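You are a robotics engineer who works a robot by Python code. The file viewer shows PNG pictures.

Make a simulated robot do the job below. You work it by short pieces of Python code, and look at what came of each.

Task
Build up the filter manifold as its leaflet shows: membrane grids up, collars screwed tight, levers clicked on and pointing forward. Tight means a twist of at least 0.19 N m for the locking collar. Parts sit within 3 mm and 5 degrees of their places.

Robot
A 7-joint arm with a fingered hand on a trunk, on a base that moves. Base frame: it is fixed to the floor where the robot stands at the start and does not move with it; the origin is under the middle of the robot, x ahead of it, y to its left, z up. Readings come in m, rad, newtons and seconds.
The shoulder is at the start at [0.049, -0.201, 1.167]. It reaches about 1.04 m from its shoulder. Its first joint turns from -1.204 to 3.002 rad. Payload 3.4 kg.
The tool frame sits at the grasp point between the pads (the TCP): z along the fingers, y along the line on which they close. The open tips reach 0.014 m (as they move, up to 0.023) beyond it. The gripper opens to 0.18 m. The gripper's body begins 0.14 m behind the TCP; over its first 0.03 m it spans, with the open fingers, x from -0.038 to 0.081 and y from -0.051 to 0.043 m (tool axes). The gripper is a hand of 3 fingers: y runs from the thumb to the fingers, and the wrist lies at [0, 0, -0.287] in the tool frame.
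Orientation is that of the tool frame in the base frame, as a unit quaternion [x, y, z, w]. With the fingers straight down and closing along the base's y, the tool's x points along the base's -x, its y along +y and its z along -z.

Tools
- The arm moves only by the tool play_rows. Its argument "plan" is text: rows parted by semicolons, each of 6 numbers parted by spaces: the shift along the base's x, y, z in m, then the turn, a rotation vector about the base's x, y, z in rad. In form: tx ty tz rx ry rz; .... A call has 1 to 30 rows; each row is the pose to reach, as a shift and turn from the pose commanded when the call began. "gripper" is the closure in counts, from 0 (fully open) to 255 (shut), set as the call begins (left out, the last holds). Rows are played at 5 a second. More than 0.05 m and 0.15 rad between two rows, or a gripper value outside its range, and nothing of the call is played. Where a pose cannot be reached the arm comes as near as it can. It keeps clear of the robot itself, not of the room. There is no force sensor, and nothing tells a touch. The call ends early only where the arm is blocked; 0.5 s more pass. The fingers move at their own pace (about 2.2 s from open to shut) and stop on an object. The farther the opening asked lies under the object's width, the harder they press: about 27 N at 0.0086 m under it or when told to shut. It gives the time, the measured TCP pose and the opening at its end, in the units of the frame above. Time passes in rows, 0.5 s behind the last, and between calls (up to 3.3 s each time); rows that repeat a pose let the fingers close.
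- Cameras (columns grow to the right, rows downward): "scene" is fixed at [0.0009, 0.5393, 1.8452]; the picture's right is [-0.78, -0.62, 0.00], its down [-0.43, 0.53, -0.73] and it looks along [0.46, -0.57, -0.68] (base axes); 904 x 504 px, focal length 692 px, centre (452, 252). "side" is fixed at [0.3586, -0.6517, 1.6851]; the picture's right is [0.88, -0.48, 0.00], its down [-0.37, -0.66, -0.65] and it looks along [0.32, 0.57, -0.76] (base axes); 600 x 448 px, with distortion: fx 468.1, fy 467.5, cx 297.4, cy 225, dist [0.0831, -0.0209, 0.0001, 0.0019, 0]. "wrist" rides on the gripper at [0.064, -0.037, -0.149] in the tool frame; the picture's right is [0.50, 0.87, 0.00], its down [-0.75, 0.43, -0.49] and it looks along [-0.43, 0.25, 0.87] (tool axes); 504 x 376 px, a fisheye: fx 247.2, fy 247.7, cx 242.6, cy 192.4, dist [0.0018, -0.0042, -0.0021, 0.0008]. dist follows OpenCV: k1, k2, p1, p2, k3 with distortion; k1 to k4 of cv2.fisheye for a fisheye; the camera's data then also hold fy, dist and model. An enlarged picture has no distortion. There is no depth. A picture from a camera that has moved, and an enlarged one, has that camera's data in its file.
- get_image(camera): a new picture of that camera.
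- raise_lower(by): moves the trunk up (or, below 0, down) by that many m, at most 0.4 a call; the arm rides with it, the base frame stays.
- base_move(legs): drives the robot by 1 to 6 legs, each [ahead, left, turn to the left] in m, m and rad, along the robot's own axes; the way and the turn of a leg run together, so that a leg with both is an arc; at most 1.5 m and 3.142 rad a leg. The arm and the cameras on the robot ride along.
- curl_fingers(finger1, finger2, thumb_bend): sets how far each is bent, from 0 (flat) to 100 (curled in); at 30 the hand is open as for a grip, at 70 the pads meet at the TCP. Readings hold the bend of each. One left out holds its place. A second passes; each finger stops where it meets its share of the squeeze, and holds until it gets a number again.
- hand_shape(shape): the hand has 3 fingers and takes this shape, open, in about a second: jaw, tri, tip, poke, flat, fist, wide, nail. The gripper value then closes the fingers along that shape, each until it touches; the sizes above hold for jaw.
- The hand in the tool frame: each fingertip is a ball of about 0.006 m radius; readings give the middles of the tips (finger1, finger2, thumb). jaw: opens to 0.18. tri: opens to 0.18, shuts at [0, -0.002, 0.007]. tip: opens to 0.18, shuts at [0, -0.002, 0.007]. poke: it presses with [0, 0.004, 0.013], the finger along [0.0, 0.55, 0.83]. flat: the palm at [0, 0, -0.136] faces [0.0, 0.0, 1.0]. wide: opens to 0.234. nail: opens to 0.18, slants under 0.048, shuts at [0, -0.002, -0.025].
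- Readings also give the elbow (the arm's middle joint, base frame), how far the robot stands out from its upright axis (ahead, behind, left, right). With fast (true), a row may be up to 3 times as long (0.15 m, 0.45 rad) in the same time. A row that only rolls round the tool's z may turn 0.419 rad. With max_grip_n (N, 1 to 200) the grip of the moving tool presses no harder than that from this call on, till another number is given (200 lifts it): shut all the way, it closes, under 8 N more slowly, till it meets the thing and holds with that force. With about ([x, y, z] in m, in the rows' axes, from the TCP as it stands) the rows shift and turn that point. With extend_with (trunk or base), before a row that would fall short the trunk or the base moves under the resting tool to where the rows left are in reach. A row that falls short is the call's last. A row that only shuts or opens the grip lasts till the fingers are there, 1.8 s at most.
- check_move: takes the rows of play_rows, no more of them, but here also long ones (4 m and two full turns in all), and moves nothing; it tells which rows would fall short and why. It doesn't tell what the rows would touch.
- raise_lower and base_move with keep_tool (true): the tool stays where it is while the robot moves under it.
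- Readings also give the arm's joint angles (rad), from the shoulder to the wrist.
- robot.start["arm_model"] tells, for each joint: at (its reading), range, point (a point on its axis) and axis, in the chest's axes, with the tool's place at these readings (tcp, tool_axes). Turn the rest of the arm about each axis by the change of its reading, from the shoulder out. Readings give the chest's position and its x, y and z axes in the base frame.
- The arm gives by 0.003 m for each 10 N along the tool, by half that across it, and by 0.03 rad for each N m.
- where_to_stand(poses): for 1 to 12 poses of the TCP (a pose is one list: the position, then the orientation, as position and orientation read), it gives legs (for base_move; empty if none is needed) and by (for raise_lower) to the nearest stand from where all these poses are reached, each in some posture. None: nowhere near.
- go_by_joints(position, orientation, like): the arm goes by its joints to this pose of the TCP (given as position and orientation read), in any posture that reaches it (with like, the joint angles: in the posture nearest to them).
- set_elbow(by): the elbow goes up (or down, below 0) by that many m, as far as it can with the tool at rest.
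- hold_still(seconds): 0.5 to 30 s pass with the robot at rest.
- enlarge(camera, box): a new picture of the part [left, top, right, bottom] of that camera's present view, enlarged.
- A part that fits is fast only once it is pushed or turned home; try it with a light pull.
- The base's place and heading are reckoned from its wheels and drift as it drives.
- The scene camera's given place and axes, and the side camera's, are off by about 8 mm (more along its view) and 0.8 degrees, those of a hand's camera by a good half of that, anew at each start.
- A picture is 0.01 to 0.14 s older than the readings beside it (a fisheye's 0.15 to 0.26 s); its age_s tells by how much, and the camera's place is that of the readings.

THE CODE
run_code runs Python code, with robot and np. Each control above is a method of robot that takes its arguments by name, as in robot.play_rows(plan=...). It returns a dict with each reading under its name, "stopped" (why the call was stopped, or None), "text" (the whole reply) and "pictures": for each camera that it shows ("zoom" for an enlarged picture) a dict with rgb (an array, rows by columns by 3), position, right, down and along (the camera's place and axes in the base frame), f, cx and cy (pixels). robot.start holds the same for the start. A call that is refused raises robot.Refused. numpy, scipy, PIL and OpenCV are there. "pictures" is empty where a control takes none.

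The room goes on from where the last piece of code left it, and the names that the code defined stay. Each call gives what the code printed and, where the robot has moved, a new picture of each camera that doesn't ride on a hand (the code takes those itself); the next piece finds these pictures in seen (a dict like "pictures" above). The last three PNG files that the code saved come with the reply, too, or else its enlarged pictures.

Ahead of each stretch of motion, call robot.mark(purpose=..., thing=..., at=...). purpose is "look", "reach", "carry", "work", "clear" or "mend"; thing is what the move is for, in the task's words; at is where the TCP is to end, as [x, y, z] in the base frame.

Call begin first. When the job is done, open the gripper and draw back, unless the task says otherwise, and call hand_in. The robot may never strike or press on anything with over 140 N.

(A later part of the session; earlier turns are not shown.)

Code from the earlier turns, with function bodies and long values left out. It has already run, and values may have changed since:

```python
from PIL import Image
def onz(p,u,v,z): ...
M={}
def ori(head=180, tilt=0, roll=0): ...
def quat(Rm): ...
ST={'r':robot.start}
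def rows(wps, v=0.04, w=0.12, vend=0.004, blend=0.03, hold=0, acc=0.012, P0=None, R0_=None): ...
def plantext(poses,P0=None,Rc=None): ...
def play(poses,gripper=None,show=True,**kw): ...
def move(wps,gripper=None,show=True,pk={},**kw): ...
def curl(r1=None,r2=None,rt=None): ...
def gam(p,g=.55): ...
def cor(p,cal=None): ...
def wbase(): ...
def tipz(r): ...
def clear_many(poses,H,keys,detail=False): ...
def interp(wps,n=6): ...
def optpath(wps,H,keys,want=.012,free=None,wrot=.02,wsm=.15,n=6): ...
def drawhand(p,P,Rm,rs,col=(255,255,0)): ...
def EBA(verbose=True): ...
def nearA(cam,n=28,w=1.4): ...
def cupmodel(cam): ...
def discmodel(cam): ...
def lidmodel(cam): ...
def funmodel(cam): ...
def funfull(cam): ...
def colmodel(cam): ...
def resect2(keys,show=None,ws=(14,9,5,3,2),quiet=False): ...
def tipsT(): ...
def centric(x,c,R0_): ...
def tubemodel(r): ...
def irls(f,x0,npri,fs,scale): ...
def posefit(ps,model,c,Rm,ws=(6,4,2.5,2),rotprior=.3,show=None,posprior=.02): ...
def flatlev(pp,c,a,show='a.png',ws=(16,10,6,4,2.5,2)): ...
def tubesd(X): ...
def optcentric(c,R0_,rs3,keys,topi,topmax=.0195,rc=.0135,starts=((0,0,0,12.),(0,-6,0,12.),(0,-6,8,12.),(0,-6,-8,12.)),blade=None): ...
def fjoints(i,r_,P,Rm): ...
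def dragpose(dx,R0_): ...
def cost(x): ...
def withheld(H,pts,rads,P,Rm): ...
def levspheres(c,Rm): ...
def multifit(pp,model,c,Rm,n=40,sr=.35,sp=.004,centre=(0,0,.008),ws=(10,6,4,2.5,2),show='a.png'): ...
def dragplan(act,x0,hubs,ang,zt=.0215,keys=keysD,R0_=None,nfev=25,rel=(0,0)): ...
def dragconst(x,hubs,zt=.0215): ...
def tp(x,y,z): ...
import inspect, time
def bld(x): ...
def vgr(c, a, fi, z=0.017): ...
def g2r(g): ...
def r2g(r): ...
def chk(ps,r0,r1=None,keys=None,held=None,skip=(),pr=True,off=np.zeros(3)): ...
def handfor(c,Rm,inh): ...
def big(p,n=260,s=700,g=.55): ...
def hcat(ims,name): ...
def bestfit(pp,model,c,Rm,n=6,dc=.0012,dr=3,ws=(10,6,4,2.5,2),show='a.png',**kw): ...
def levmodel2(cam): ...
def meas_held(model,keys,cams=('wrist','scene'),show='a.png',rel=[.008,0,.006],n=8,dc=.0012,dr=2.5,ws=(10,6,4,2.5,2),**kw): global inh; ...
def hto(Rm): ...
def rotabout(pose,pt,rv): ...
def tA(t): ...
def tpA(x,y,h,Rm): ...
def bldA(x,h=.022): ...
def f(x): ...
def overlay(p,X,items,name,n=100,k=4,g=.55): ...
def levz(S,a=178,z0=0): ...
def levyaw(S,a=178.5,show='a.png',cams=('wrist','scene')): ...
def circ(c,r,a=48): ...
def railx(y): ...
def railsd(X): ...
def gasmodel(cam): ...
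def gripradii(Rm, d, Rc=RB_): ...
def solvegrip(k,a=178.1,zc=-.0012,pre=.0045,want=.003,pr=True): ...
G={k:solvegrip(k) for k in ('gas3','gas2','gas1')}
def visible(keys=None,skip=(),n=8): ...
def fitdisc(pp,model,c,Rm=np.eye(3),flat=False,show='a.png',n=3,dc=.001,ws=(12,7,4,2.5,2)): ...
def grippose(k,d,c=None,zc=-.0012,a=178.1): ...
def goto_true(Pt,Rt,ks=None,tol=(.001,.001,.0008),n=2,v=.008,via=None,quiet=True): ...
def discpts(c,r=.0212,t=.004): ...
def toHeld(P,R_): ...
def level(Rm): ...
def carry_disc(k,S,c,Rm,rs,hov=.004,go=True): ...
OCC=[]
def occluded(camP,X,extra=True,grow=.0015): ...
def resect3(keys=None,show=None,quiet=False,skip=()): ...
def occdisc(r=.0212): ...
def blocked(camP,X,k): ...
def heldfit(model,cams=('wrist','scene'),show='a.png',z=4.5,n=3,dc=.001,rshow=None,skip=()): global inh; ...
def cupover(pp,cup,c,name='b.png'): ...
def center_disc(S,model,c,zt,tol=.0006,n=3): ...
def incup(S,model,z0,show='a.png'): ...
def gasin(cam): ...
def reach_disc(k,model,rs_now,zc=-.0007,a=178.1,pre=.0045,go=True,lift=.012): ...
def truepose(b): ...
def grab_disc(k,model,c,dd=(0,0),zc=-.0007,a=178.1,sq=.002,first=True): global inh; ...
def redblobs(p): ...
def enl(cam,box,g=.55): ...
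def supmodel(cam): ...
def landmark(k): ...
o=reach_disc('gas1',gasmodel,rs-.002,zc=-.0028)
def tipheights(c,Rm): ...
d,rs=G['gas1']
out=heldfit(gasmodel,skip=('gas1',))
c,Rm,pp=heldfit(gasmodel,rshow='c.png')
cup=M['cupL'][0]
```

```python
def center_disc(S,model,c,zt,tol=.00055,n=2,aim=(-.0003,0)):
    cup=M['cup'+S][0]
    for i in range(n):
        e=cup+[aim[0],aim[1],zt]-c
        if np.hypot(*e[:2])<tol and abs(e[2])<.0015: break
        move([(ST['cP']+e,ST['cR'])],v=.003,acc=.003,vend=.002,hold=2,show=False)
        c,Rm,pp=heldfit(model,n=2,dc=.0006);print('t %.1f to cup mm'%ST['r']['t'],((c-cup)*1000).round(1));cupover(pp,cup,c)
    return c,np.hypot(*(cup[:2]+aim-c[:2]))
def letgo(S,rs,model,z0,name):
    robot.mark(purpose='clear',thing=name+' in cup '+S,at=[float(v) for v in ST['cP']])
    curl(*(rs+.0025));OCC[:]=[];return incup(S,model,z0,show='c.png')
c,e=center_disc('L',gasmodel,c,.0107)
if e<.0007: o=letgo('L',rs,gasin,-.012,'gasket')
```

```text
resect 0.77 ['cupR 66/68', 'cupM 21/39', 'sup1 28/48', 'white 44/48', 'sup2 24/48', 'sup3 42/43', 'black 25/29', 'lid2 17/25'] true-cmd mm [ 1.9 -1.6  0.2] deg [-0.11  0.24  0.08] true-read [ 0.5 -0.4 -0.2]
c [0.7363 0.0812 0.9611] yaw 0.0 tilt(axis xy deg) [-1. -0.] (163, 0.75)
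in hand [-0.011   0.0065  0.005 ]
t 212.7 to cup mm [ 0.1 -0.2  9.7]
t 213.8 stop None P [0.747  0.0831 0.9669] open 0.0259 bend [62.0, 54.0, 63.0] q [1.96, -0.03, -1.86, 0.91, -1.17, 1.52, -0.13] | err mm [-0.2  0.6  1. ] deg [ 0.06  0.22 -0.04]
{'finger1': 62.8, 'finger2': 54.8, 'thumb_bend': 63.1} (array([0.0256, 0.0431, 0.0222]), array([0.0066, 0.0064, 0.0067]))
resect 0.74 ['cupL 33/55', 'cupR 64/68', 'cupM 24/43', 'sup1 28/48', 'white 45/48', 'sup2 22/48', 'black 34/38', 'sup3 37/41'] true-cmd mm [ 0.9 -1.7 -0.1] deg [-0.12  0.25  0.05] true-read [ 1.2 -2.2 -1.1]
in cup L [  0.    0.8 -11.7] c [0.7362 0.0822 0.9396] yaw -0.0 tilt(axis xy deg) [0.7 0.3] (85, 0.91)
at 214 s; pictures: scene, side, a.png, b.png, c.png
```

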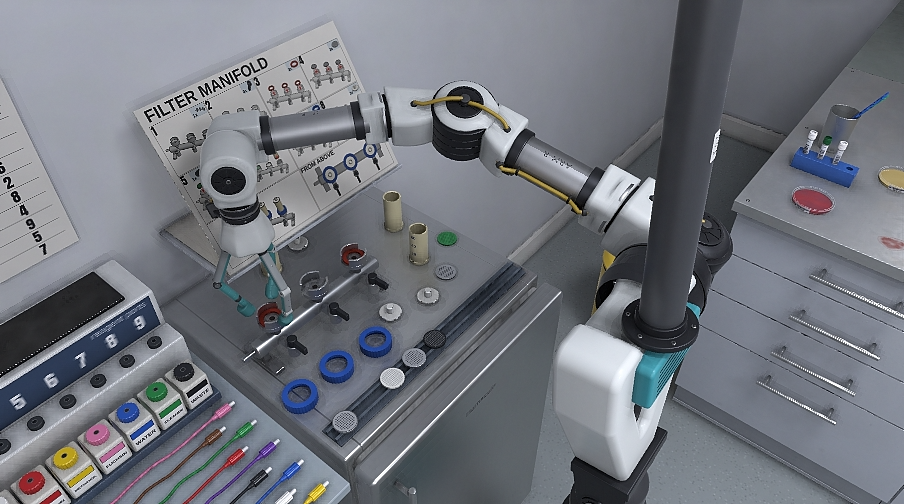

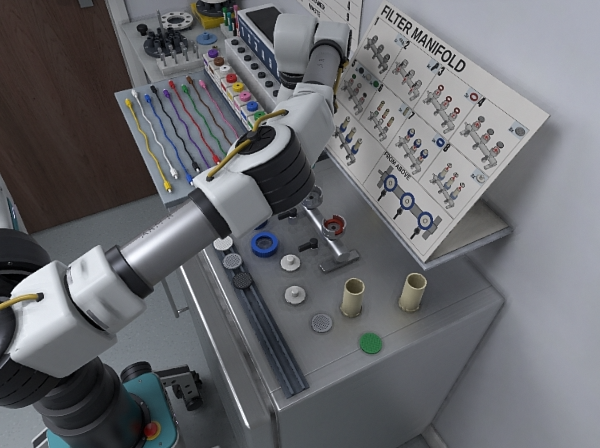

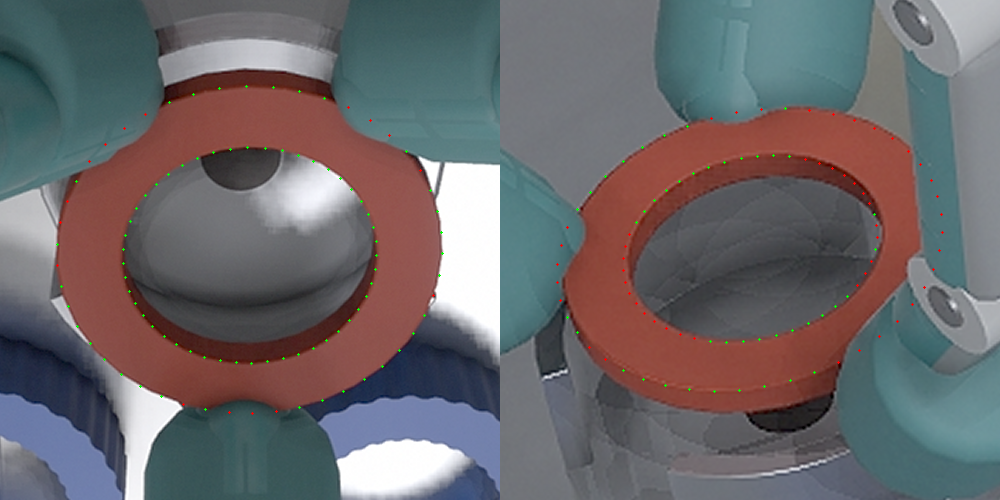

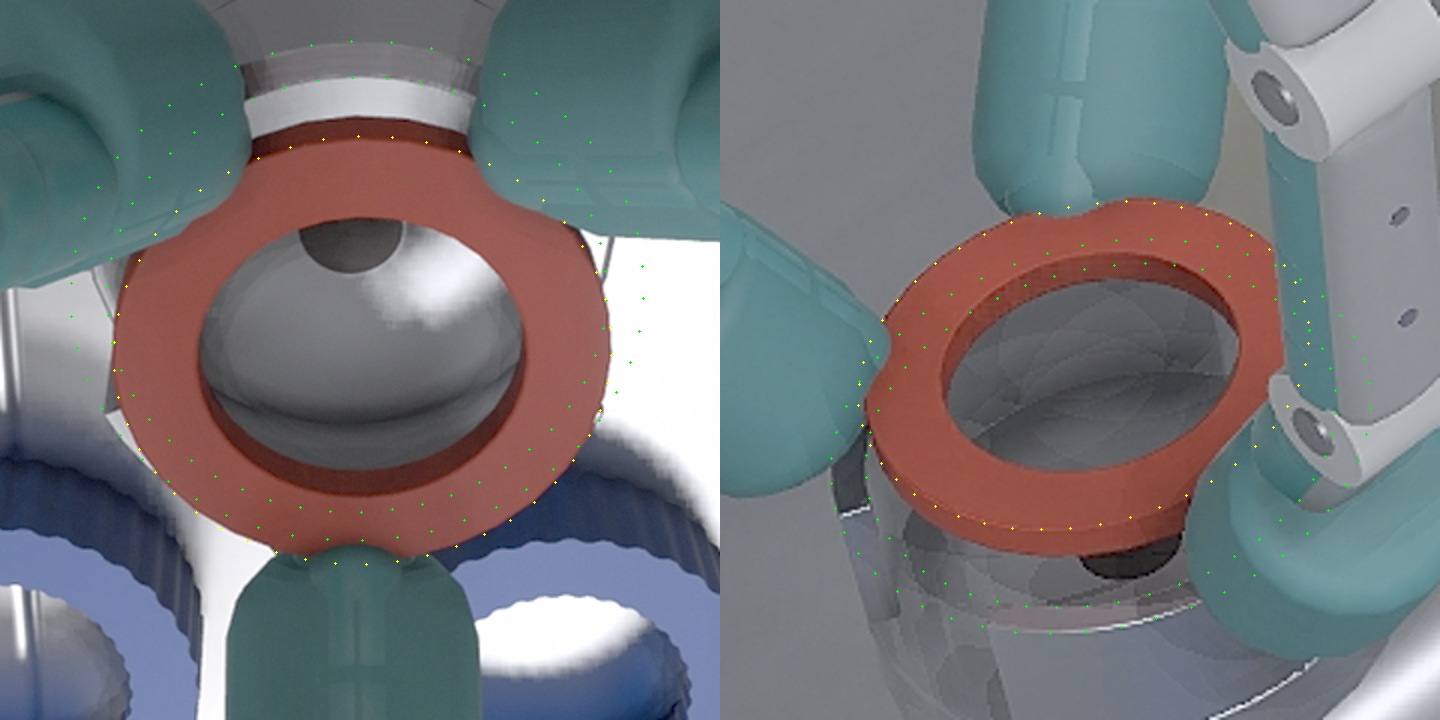

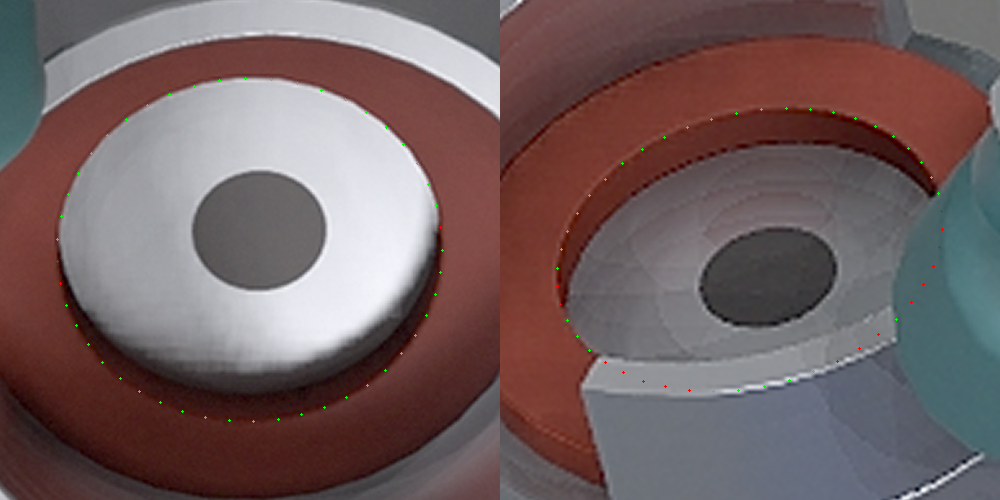

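```python
P0,R0c=ST['cP'],ST['cR'];Pl=np.array([.66,-.50,1.0])
robot.mark(purpose='look',thing='the gasket that fell',at=[float(v) for v in Pl])
ps_=rows([(P0+[-.012,0,.015],R0c),(np.array([.67,.02,1.0]),R0c),(np.array([.64,-.25,1.0]),R0c),(Pl,R0c)],v=.045,hold=2);chk(ps_,rs+.0025)
play(ps_)
p=wbase();print(redblobs(p));Image.fromarray(gam(p,.6)).resize((1512,1128),Image.BICUBIC).save('c.png')
for cm in ('scene','side'):
    p=robot.get_image(camera=cm)['pictures'][cm];print(cm,redblobs(p))
```

```text
10 cupL f2c | 20 cupL f2c | 27 cupL f2c | 41 cupM f0c | 47 cupM f2c | 52 cupM f2c | 50 cupR f0c | 53 cupR f2c | 68 fun1 f0c | 58 fun1 f0c | 57 fun1 f2c | 62 fun1 f2c | 83 fun1 f2c | 101 shelf f2b | 112 shelf f2b | 126 shelf f2b | 138 shelf f2b | 146 shelf f2b | 148 shelf f2b | 148 shelf f2b | 148 shelf f2b
t 218.3 stop None P [ 0.6609 -0.5008  0.9991] open 0.0258 bend [62.0, 54.0, 63.0] q [2.2, 1.21, -1.92, 1.45, -1.42, 1.73, -0.79] | err mm [ 0.9 -0.8 -0.9] deg [ 0.06  0.22 -0.04]
[]
scene [([292.0, 63.0], 5), ([296.0, 62.0], 3), ([270.0, 86.0], 4), ([266.0, 160.0], 4), ([810.0, 200.0], 228), ([818.0, 194.0], 3), ([814.0, 212.0], 3), ([351.0, 254.0], 135), ([268.0, 313.0], 191), ([220.0, 471.0], 308), ([32.0, 483.0], 415), ([51.0, 497.0], 119)]
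side [([236.0, 26.0], 10), ([231.0, 78.0], 77), ([171.0, 84.0], 25), ([215.0, 158.0], 32), ([293.0, 167.0], 89), ([336.0, 224.0], 123), ([150.0, 431.0], 133)]
at 218 s; pictures: scene, side, c.png
```

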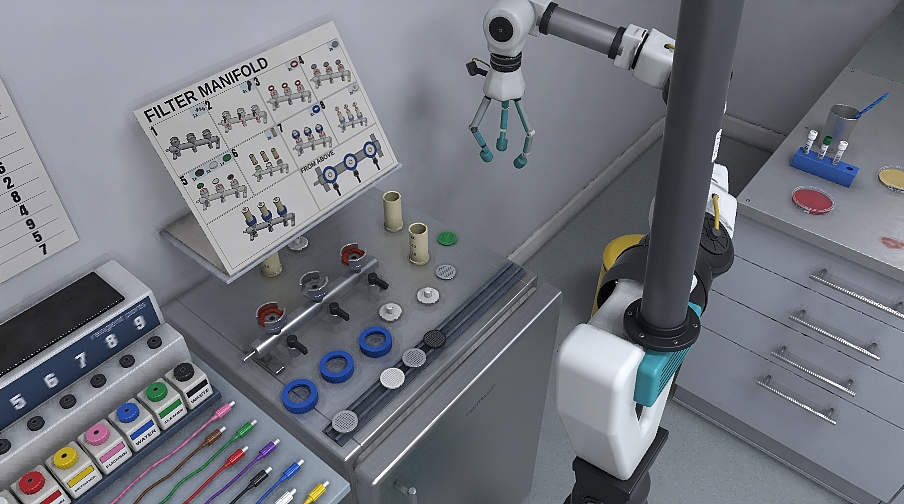

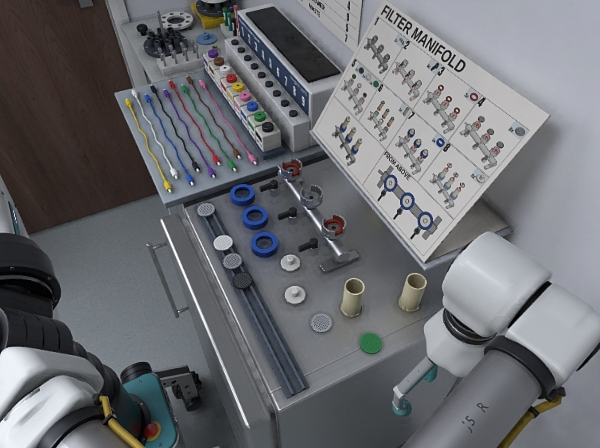

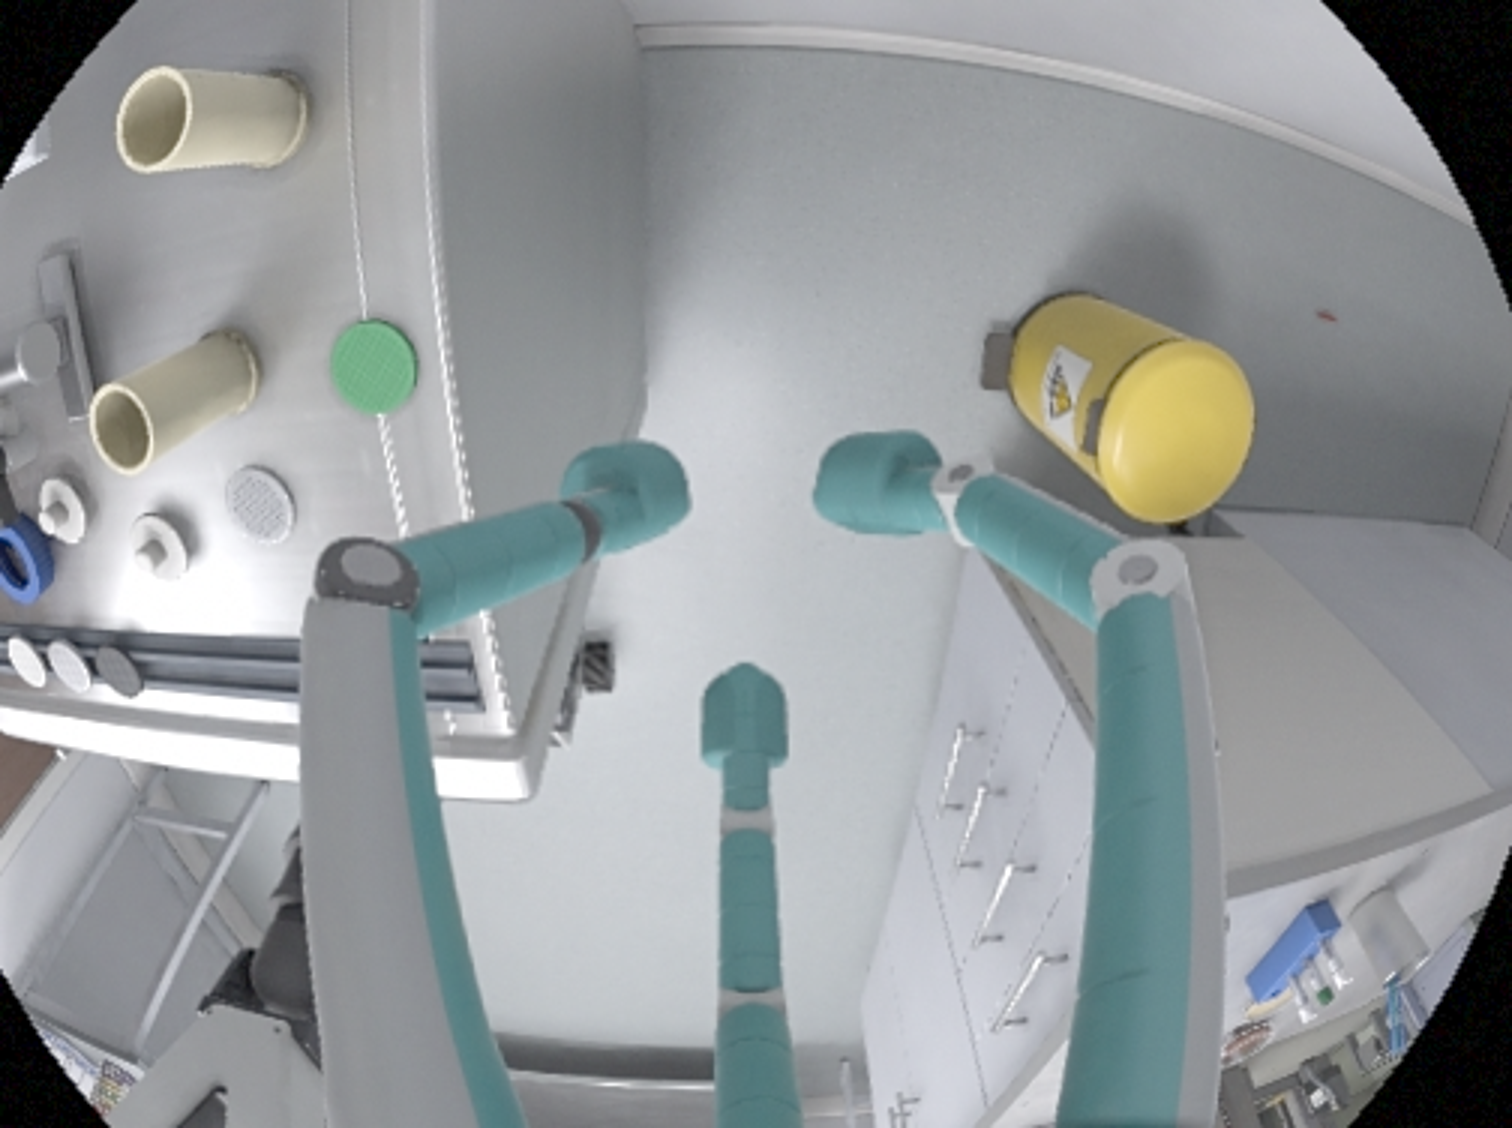

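```python
b=wbase();resect3();q=cor(b)
z=robot.enlarge(camera='wrist',box=[400,74,484,137])['pictures']['zoom'];Image.fromarray(gam(z,.6)).resize((1008,752),Image.BICUBIC).save('a.png')
def W(u,v,z=0): return onz(q,(u/3,v/3),z)
try:
    for nm,(u,v,zz) in dict(gasket=(1326,316,.01),bin_front=(1012,360,0),pedal=(985,360,.02),bench_corner=(985,545,0),bench_back=(1210,510,0),bench_b2=(1470,525,0),wall1=(645,50,0),wall2=(1000,80,0),wall3=(1450,220,0),cab_back=(648,55,0),cab_front=(645,410,0),wall_side=(1505,380,0),bench_far=(865,1000,0)).items(): print(nm,np.round(W(u,v,zz),3))
except Exception as e: print(e)
```

```text
resect 0.78 ['fun2 47/48', 'fun1 48/48', 'green 47/48', 'sup3 26/48', 'lid2 33/48', 'lid1 38/48', 'black 46/48', 'sup2 14/48'] true-cmd mm [-0.  -2.9 -1.3] deg [-0.01  0.25  0.09] true-read [-0.9 -2.1 -0.4]
onz() missing 1 required positional argument: 'z'
at 218 s; pictures: a.png
```

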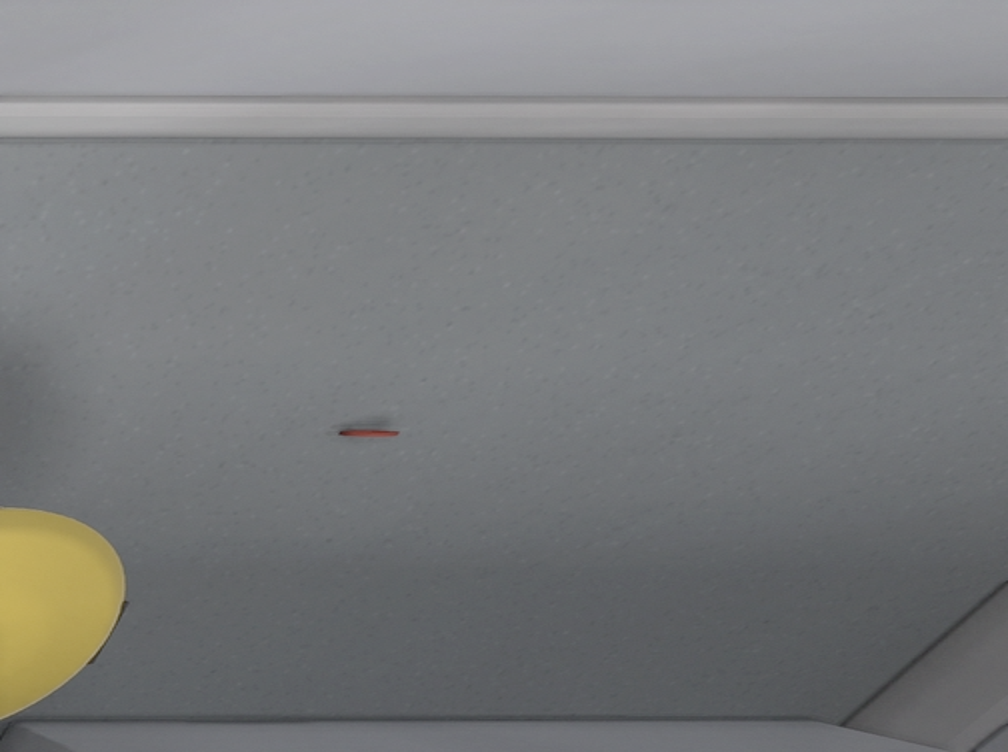

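```python
def W(u,v,z=0): return onz(q,u/3,v/3,z)
for nm,(u,v,zz) in dict(gasket=(1326,316,.02),bin_front=(1012,360,0),pedal=(985,360,.02),bench_corner=(985,545,0),bench_back=(1210,510,0),bench_b2=(1470,525,0),wall1=(645,50,0),wall2=(1000,80,0),wall3=(1450,220,0),cab_back=(648,55,0),cab_front=(645,410,0),wall_side=(1505,380,0),bench_far=(865,1000,0)).items(): print(nm,np.round(W(u,v,zz),3))
print(ST['r']['text'])
print({k:v for k,v in robot.start.items() if k not in('pictures','arm_model','text')})
hcat([gam(robot.enlarge(camera='wrist',box=bx)['pictures']['zoom'],.6) for bx in ([310,60,504,205],[300,140,504,292])],'a.png')
hcat([enl('scene',[560,60,904,330]),enl('scene',[560,230,904,504])],'b.png')
```

```text
gasket [ 0.621 -1.645  0.02 ]
bin_front [ 0.47  -0.967 -0.   ]
pedal [ 0.473 -0.911  0.02 ]
bench_corner [ 0.125 -0.958  0.   ]
bench_back [ 0.195 -1.452  0.   ]
bench_b2 [ 0.167 -2.484  0.   ]
wall1 [ 0.961 -0.393  0.   ]
wall2 [ 0.929 -0.925  0.   ]
wall3 [ 0.905 -2.063  0.   ]
cab_back [ 0.953 -0.397  0.   ]
cab_front [ 0.39  -0.362  0.   ]
wall_side [ 0.578 -2.454  0.   ]
bench_far [-1.543 -0.888  0.   ]
t: 218.3
position: [0.6609, -0.5008, 0.9991]
orientation: [0.961, -0.275, -0.002, 0.0]
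opening: 0.0258
shape: fingers
bend: [62.0, 54.0, 63.0]
fingertips: [[0.0226, 0.0121, 0.0066], [-0.0375, 0.0212, 0.0064], [0.0003, -0.0222, 0.0067]]
joint angles: [2.196, 1.211, -1.923, 1.452, -1.415, 1.728, -0.791]
elbow: [0.3242, -0.6035, 1.2334]
joints allow a turn about the tool's z of: [3.84, -2.094]
trunk travel left (down, up): [-0.268, 0.274]
robot x, y, heading: [0.1246, -0.0561, 0.003]
stands out: [0.636, 0.286, 0.265, 0.627]
chest position: [0.1589, -0.0614, 1.161]
chest axes: [[0.9942, 0.0016, -0.1073], [-0.001, 1.0, 0.0059], [0.1074, -0.0058, 0.9942]]
{'stopped': None, 't': 0.0, 'position': [0.3531, -0.427, 1.1776], 'orientation': [0.001, 1.0, -0.001, -0.001], 'opening': 0.1797, 'shape': 'jaw', 'bend': [30.0, 30.0, 30.0], 'fingertips': [[0.0833, 0.0481, 0.0074], [-0.083, 0.0477, 0.0067], [-0.0006, -0.0966, 0.0077]], 'joint angles': [0.405, 2.332, -0.147, 1.787, -0.82, 1.625, 1.628], 'elbow': [-0.001, -0.481, 1.4248], 'trunk travel left (down, up)': [-0.275, 0.267], 'robot x, y, heading': [0.0004, 0.0002, 0.001], 'stands out': [0.444, 0.256, 0.239, 0.574], 'chest position': [0.0297, -0.0059, 1.1691], 'chest axes': [[0.9952, 0.0005, -0.0974], [0.0, 1.0, 0.0055], [0.0974, -0.0055, 0.9952]]}
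at 218 s; pictures: a.png, b.png
```

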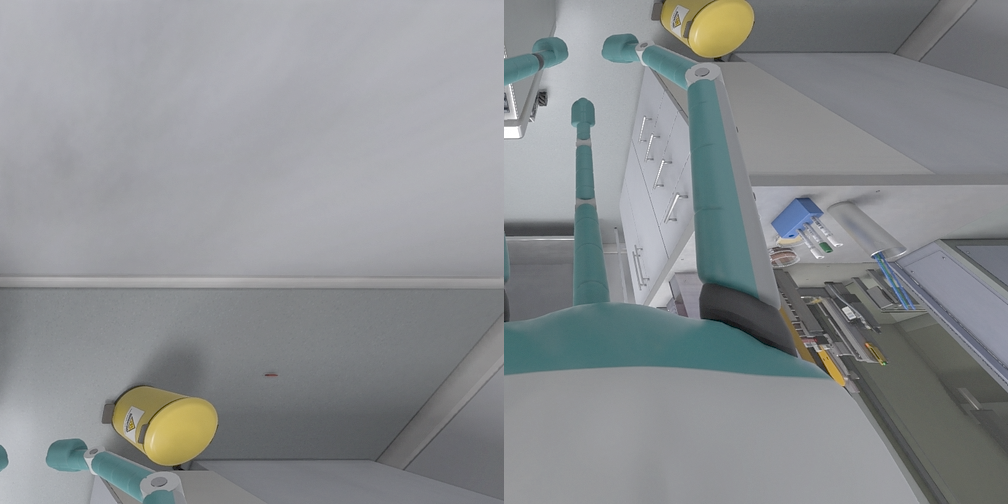

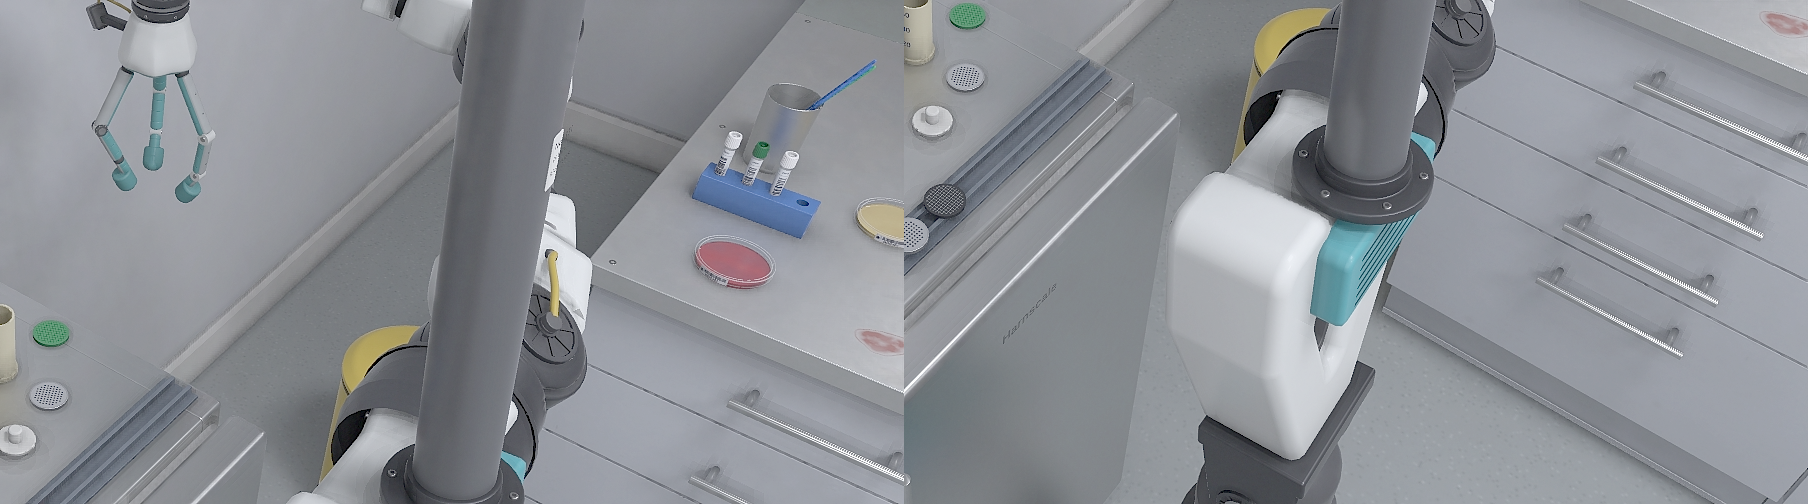

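```python
GK=np.array([.621,-1.645,.021]);t0=time.time()
for hd,tl_ in ((90,0),(90,30),(90,45),(90,60),(120,40)):
    Rm=ori(hd,tl_,0)
    try:
        r=robot.where_to_stand(poses=[[*map(float,GK+[0,0,.012]),*map(float,quat(Rm))]]);print(hd,tl_,r['text'].replace('\n',' | '),round(time.time()-t0,1))
    except Exception as e: print(hd,tl_,'ERR',e)
print(r.keys())
```

```text
90 0 legs: None | by: None 0.2
90 30 legs: None | by: None 0.4
90 45 legs: None | by: None 0.6
90 60 legs: None | by: None 0.7
120 40 legs: None | by: None 0.9
dict_keys(['stopped', 'text', 'legs', 'by', 'pictures'])
at 218 s; pictures: scene, side
```

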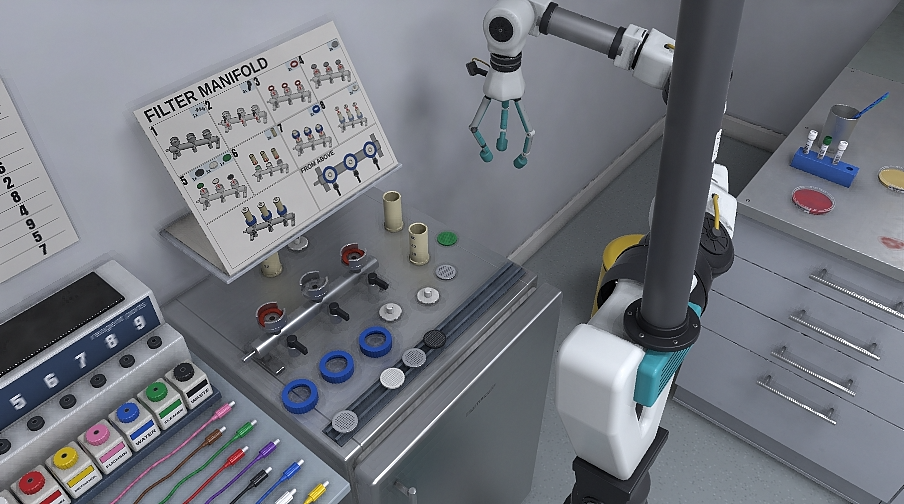

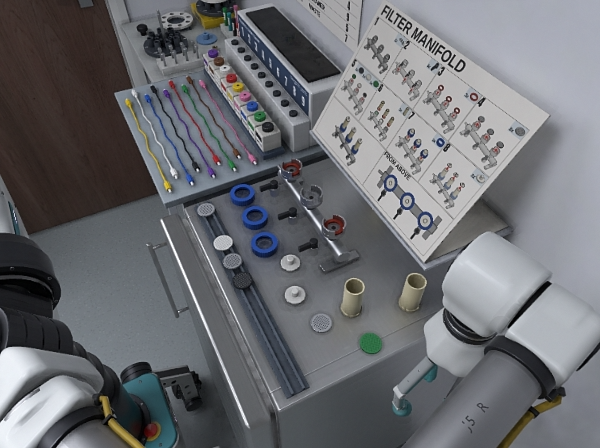

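```python
B0=np.array([.1246,-.0561])
def wts(P,Rm):
    r=robot.where_to_stand(poses=[[*map(float,P),*map(float,quat(Rm))]]);return r['legs'],r['by']
for z in (.035,.1,.2,.3):
  for rel in ((0,-.5),(.2,-.6),(0,-.75),(-.3,-.6),(-.6,0),(.4,-.6)):
    P=np.array([B0[0]+rel[0],B0[1]+rel[1],z]);hd=np.degrees(np.arctan2(-.2-rel[1],.1-rel[0]))
    print(z,rel,[wts(P,ori(hd,t,0)) for t in (0,25)])
```

```text
0.035 (0, -0.5) [([[-0.075, -0.225, 0.0]], -0.2), ([[-0.075, -0.075, 0.0]], -0.2)]
0.035 (0.2, -0.6) [([[0.0, -0.3, 0.0]], -0.2), ([[0.0, -0.225, 0.0]], -0.2)]
0.035 (0, -0.75) [([[-0.15, -0.45, 0.0]], -0.2), ([[-0.075, -0.375, 0.0]], -0.2)]
0.035 (-0.3, -0.6) [([[-0.375, -0.3, 0.0]], -0.2), ([[-0.3, -0.225, 0.0]], -0.2)]
0.035 (-0.6, 0) [([[-0.6, 0.225, 0.0]], -0.2), ([[-0.525, 0.225, 0.0]], -0.2)]
0.035 (0.4, -0.6) [([[0.075, -0.375, 0.0], [0.0, 0.0, 0.262]], -0.2), ([[0.075, -0.3, 0.0], [0.0, 0.0, 0.262]], -0.2)]
0.1 (0, -0.5) [([[0.0, -0.15, 0.0]], -0.2), ([[-0.075, -0.075, 0.0]], -0.2)]
0.1 (0.2, -0.6) [([[0.0, -0.225, 0.0]], -0.2), ([[0.0, -0.15, 0.0]], -0.2)]
0.1 (0, -0.75) [([[-0.075, -0.375, 0.0]], -0.2), ([[-0.075, -0.3, 0.0]], -0.2)]
0.1 (-0.3, -0.6) [([[-0.3, -0.225, 0.0]], -0.2), ([[-0.3, -0.225, 0.0]], -0.2)]
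0.1 (-0.6, 0) [([[-0.6, 0.225, 0.0]], -0.2), ([[-0.525, 0.225, 0.0]], -0.2)]
0.1 (0.4, -0.6) [([[0.075, -0.3, 0.0], [0.0, 0.0, 0.262]], -0.2), ([[0.0, -0.225, 0.0]], -0.2)]
0.2 (0, -0.5) [([], -0.2), ([], -0.2)]
0.2 (0.2, -0.6) [([[0.0, -0.075, 0.0]], -0.2), ([], -0.2)]
0.2 (0, -0.75) [([[0.0, -0.225, 0.0]], -0.2), ([[-0.075, -0.075, 0.0]], -0.2)]
0.2 (-0.3, -0.6) [([[-0.15, -0.15, 0.0]], -0.2), ([[-0.075, -0.15, 0.0]], -0.2)]
0.2 (-0.6, 0) [([[-0.375, 0.075, 0.0]], -0.2), ([[-0.3, 0.075, 0.0]], -0.2)]
0.2 (0.4, -0.6) [([[0.0, -0.15, 0.0]], -0.2), ([], -0.2)]
0.3 (0, -0.5) [([], -0.1), ([], -0.1)]
0.3 (0.2, -0.6) [([], -0.2), ([], -0.1)]
0.3 (0, -0.75) [([[-0.075, -0.075, 0.0]], -0.2), ([], -0.2)]
0.3 (-0.3, -0.6) [([[-0.15, -0.15, 0.0]], -0.1), ([[-0.075, -0.075, 0.0]], -0.1)]
0.3 (-0.6, 0) [([[-0.3, 0.075, 0.0]], -0.2), ([[-0.225, 0.0, 0.0]], -0.2)]
0.3 (0.4, -0.6) [([], -0.2), ([], -0.2)]
at 218 s; pictures: scene, side
```

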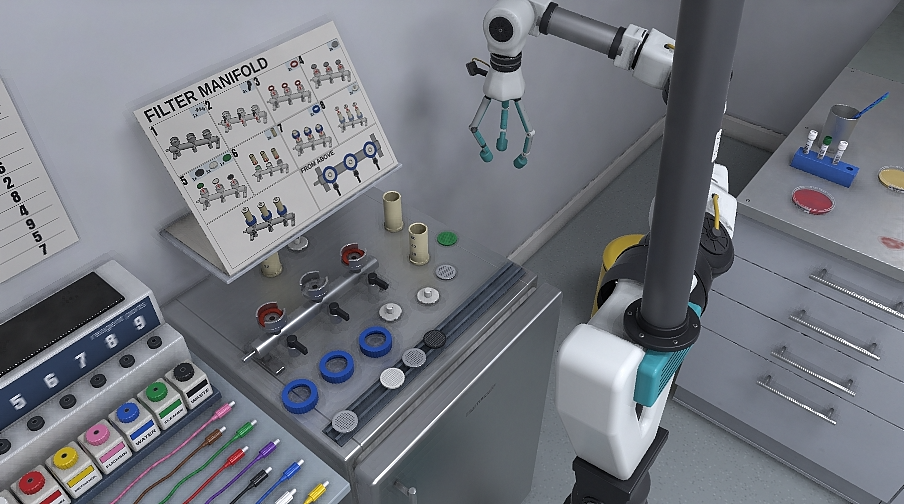

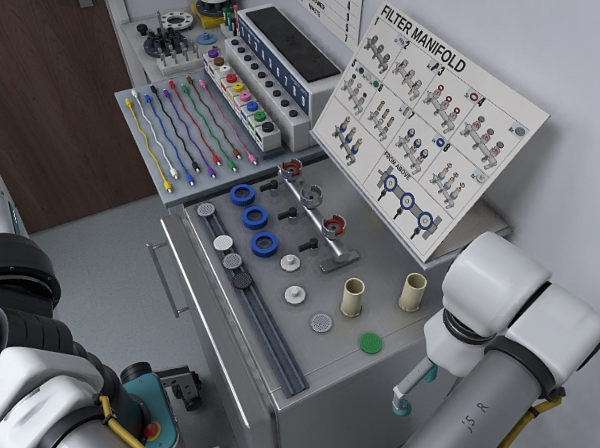

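```python
def cm(P,Rm):
    return robot.check_move(plan=plantext([(np.array(P),Rm)]))['text'].split('\nfingertips')[0]
for rad in (.3,.4,.5,.55,.6,.65,.7):
    sh=np.array([B0[0]+.17,B0[1]-.2]);u=np.array([np.cos(np.radians(-70)),np.sin(np.radians(-70))]);P=[*(sh+rad*u),.05]
    print(rad,cm(P,ori(110,np.degrees(np.arctan2(rad,.85)),120)))
```

```text
0.3 would fall short: row 1 (row 1: the arm is stretched; short by 0.167 m and 0.209 rad; the last pose is in reach with the trunk moved by -0.2 m; with extend_with the robot looks for a place from which the rows are in reach)
0.4 would fall short: row 1 (row 1: the arm is stretched; short by 0.203 m and 0.244 rad; the last pose is in reach with the trunk moved by -0.25 m; with extend_with the robot looks for a place from which the rows are in reach)
0.5 would fall short: row 1 (row 1: joint 4 at its end (1 is at the shoulder); short by 0.244 m and 0.314 rad; the last pose is in reach with the trunk moved by -0.25 m; with extend_with the robot looks for a place from which the rows are in reach)
0.55 would fall short: row 1 (row 1: the arm is stretched; short by 0.27 m and 0.349 rad; the last pose is in reach with the trunk moved by -0.25 m; with extend_with the robot looks for a place from which the rows are in reach)
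0.6 would fall short: row 1 (row 1: the arm is stretched; short by 0.298 m and 0.401 rad; no clear posture reaches the last pose from here; with extend_with the robot looks for a place from which the rows are in reach)
0.65 would fall short: row 1 (row 1: joint 4 at its end (1 is at the shoulder); short by 0.326 m and 0.419 rad; no clear posture reaches the last pose from here; with extend_with the robot looks for a place from which the rows are in reach)
0.7 would fall short: row 1 (row 1: the arm is stretched; short by 0.357 m and 0.471 rad; no clear posture reaches the last pose from here; with extend_with the robot looks for a place from which the rows are in reach)
at 218 s; pictures: scene, side
```

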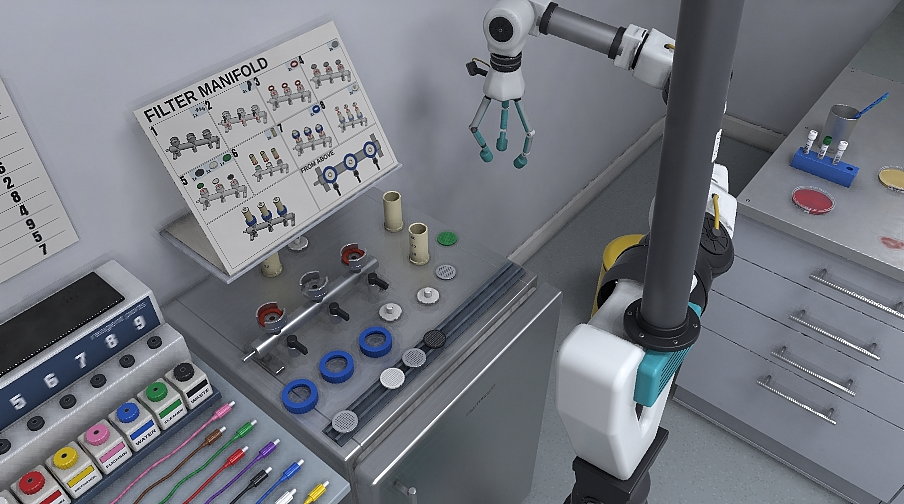

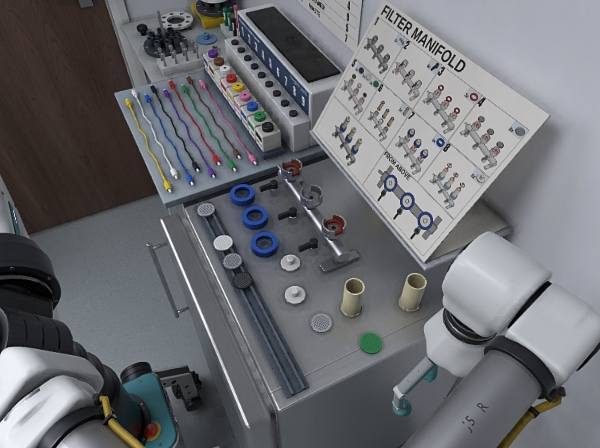

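```python
import inspect, types
names=[k for k,v in globals().items() if isinstance(v,types.FunctionType)]
print(names)
r=ST['r']
print({k:(v if k not in('pictures','text') else None) for k,v in r.items()})
print(robot.start['arm_model'])
from PIL import Image
for c in ['scene','side','wrist']:
    p=robot.get_image(camera=c)['pictures'][c]
    Image.fromarray(p['rgb']).save(f'/tmp/now_{c}.png')
```

```text
['save', 'zoom', 'least_squares', 'camR', 'ray', 'proj', 'tri', 'onz', 'tool', 'draw', 'look', 'mask', 'blob', 'darkblob', 'addtool', 'cor', 'BA', 'onplane', 'samp', 'circ', 'drawc', 'width', 'edges', 'rays', 'circres', 'arcs', 'fitc', 'crop', 'uc', 'orth', 'fk', 'ik', 'Rz', 'ori', 'quat', 'ik_multi', 'sheet', 'sd_box', 'sd_cyl', 'sd_cap', 'mf', 'addcyl', 'addlid', 'addlev', 'tipz', 'finger', 'handpts', 'clear', 'pinchpose', 'pinchpose2', 'slerp', 'simpath', 'ikbest', 'upd', 'chest', 'wbase', 'wlook', 'flook', 'wsnap', 'addwrist', 'overlay', 'hcat', 'gradmag', 'coarse', 'EBA', 'applycal', 'tipsW', 'drawballs', 'rows', 'plantext', 'play', 'move', 'fplane', 'bend', 'radii', 'curl', 'views', 'stemtop', 'rebuild', 'gam', '_cor', 'resect', 'edgepts', 'cpts', 'lpts', 'posefit', 'levmodel', 'rep', 'valvemodel', 'keepview', 'objpose', 'measlev', 'buildenv', 'pp3', 'minimize', 'pinchgen', 'build', 'cost', 'optpinch', 'clear_many', 'interp', 'optpath', 'drawhand', 'truepose', 'nearA', 'cupmodel', 'discmodel', 'lidmodel', 'funmodel', 'funfull', 'colmodel', 'landmark', 'resect2', 'tipsT', 'centric', 'tubemodel', 'irls', 'flatlev', 'tubesd', 'optcentric', 'fjoints', 'dragpose', 'withheld', 'levspheres', 'multifit', 'dragplan', 'dragconst', 'tp', 'f', 'bld', 'vgr', 'g2r', 'r2g', 'chk', 'handfor', 'big', 'meas_held', 'levz', 'bestfit', 'levmodel0', 'levmodel2', 'hto', 'rotabout', 'tA',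 'tpA', 'bldA', 'levyaw', 'gasmodel', 'railx', 'railsd', 'gripradii', 'solvegrip', '_lm', 'visible', 'fitdisc', 'grippose', 'goto_true', 'heldfit', 'discpts', 'toHeld', 'level', 'carry_disc', 'occluded', 'resect3', 'occdisc', 'blocked', 'cupover', 'center_disc', 'incup', 'gasin', 'reach_disc', 'grab_disc', 'redblobs', 'enl', 'supmodel', '_lm2', 'cm', 'tipheights', 'letgo', 'W', 'wts']
{'stopped': None, 'text': None, 't': 218.3, 'position': [0.6609, -0.5008, 0.9991], 'orientation': [0.961, -0.275, -0.002, 0.0], 'opening': 0.0258, 'shape': 'fingers', 'bend': [62.0, 54.0, 63.0], 'fingertips': [[0.0226, 0.0121, 0.0066], [-0.0375, 0.0212, 0.0064], [0.0003, -0.0222, 0.0067]], 'joint angles': [2.196, 1.211, -1.923, 1.452, -1.415, 1.728, -0.791], 'elbow': [0.3242, -0.6035, 1.2334], "joints allow a turn about the tool's z of": [3.84, -2.094], 'trunk travel left (down, up)': [-0.268, 0.274], 'robot x, y, heading': [0.1246, -0.0561, 0.003], 'stands out': [0.636, 0.286, 0.265, 0.627], 'chest position': [0.1589, -0.0614, 1.161], 'chest axes': [[0.9942, 0.0016, -0.1073], [-0.001, 1.0, 0.0059], [0.1074, -0.0058, 0.9942]], 'pictures': None}
{'at': [0.40422, 2.33159, -0.14608, 1.78774, -0.82013, 1.6242, 1.62874], 'range': [[-1.15192, 2.96706], [-0.40143, 2.56563], [-2.56563, 2.56563], [0.03491, 2.51327], [-2.86234, 2.86234], [-2.00713, 2.00713], [-3.00197, 3.00197]], 'point': [[0.018, -0.1196, 0.0011], [0.018, -0.1946, 0.0015], [-0.0135, -0.2777, 0.0751], [-0.0564, -0.4751, 0.2563], [0.0538, -0.4917, 0.2953], [0.2884, -0.4114, 0.3306], [0.2938, -0.412, 0.2758]], 'axis': [[-0.0005, -1.0, 0.0055], [-0.9188, -0.0017, -0.3948], [-0.2726, -0.7207, 0.6374], [-0.1488, 0.6861, 0.7121], [0.9869, 0.0582, 0.1502], [-0.0565, 0.9983, -0.0157], [0.0978, -0.0101, -0.9952]], 'slides': [False, False, False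, False, False, False, False], 'tcp': [0.3165, -0.4143, 0.0448], 'tool_axes': [[-0.9952, 0.0002, -0.0978], [0.0011, 0.9999, -0.0101], [0.0978, -0.0101, -0.9952]]}
at 218 s; pictures: now_scene.png, now_side.png, now_wrist.png
```

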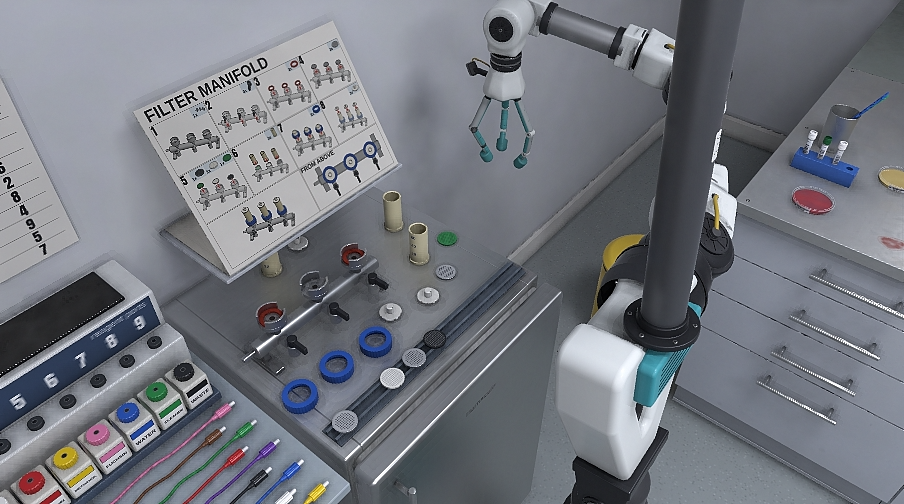

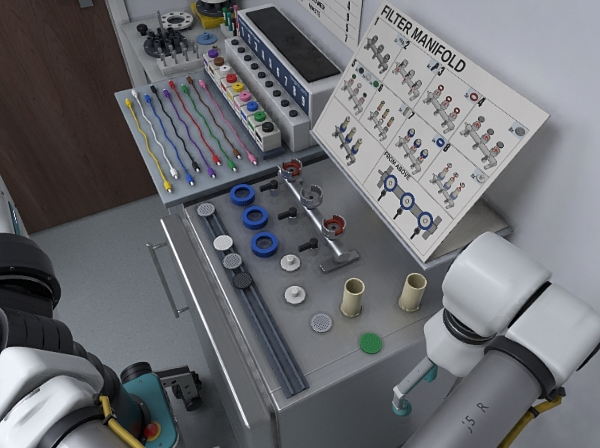

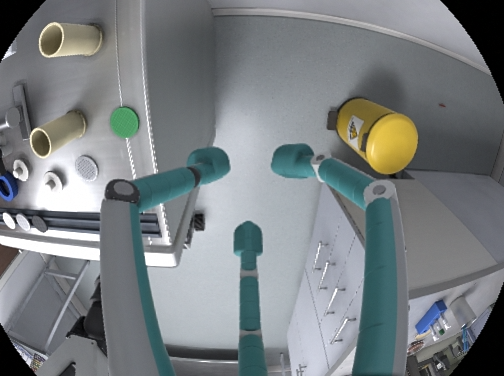

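```python
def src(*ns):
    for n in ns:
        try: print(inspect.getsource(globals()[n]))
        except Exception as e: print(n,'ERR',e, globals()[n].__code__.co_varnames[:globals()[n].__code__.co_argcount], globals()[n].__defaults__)
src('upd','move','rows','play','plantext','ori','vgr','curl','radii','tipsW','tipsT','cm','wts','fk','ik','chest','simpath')
```

```text
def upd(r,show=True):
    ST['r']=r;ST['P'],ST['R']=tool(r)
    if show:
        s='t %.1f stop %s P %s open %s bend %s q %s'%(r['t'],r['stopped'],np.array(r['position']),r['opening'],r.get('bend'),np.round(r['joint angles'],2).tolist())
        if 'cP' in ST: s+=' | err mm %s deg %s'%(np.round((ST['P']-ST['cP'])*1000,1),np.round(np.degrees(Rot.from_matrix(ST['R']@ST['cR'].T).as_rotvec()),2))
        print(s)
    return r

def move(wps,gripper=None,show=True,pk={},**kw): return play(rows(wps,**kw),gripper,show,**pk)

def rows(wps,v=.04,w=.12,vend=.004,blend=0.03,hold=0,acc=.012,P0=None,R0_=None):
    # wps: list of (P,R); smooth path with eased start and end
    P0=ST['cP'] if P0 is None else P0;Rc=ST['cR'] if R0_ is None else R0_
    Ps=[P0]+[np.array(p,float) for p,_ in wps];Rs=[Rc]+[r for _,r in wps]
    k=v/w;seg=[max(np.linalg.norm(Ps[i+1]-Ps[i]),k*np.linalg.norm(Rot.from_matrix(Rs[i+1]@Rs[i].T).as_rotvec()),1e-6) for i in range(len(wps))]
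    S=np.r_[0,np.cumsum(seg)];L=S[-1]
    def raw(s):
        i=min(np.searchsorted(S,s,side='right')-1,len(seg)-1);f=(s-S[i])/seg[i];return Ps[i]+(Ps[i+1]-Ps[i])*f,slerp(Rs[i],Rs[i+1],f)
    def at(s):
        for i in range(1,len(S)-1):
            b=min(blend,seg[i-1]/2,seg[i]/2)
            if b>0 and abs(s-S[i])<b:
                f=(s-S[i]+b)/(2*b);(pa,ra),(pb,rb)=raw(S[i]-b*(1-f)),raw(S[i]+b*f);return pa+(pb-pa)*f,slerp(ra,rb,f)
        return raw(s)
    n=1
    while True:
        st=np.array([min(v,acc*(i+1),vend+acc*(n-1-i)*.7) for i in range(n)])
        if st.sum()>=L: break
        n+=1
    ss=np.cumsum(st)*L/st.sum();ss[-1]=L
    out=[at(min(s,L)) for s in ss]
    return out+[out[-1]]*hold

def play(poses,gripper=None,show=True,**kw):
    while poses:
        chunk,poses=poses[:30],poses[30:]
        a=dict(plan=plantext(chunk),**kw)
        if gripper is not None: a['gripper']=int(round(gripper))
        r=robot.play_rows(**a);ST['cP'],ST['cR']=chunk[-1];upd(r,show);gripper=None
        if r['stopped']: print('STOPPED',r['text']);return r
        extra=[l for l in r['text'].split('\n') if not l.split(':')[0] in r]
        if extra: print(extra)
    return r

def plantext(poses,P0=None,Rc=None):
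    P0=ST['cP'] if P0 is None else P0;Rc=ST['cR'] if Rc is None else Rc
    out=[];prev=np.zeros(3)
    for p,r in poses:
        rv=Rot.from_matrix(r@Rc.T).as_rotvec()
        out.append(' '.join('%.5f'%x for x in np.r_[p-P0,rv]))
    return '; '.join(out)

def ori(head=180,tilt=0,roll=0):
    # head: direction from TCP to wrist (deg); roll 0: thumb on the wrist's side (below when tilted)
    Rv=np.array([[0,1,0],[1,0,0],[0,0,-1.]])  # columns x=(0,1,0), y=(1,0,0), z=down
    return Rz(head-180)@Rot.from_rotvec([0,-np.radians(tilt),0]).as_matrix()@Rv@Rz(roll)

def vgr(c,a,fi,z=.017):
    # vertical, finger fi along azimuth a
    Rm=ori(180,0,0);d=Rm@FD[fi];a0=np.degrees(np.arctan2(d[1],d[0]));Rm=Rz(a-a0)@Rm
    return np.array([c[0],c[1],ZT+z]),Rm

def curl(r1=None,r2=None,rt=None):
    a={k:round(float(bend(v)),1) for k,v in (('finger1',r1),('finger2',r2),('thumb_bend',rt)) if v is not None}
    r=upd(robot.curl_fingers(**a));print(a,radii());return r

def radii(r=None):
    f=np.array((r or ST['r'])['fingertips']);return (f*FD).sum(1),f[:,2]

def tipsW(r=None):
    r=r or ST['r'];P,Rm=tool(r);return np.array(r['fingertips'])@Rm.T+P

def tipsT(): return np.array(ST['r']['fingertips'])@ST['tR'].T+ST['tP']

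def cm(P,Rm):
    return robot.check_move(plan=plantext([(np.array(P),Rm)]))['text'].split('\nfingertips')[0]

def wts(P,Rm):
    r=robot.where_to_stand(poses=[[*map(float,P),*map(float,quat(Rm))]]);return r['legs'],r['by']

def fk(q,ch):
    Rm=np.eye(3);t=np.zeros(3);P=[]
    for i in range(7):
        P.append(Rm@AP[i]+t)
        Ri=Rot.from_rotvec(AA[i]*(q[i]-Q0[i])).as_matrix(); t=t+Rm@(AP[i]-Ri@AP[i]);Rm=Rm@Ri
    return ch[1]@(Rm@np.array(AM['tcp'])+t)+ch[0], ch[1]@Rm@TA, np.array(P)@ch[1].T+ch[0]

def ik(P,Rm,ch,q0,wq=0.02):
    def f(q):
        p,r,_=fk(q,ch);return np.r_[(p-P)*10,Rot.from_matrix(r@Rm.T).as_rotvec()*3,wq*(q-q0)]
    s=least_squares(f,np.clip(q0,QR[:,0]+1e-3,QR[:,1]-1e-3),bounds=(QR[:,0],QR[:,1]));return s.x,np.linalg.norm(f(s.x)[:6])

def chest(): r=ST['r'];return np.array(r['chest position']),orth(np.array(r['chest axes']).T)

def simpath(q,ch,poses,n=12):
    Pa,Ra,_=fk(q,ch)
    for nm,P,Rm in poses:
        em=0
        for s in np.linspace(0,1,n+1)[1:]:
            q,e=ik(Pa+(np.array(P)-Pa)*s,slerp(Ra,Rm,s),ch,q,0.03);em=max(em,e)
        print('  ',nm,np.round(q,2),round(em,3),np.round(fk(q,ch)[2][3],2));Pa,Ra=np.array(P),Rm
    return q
at 218 s; pictures: none, as the robot has not moved
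```

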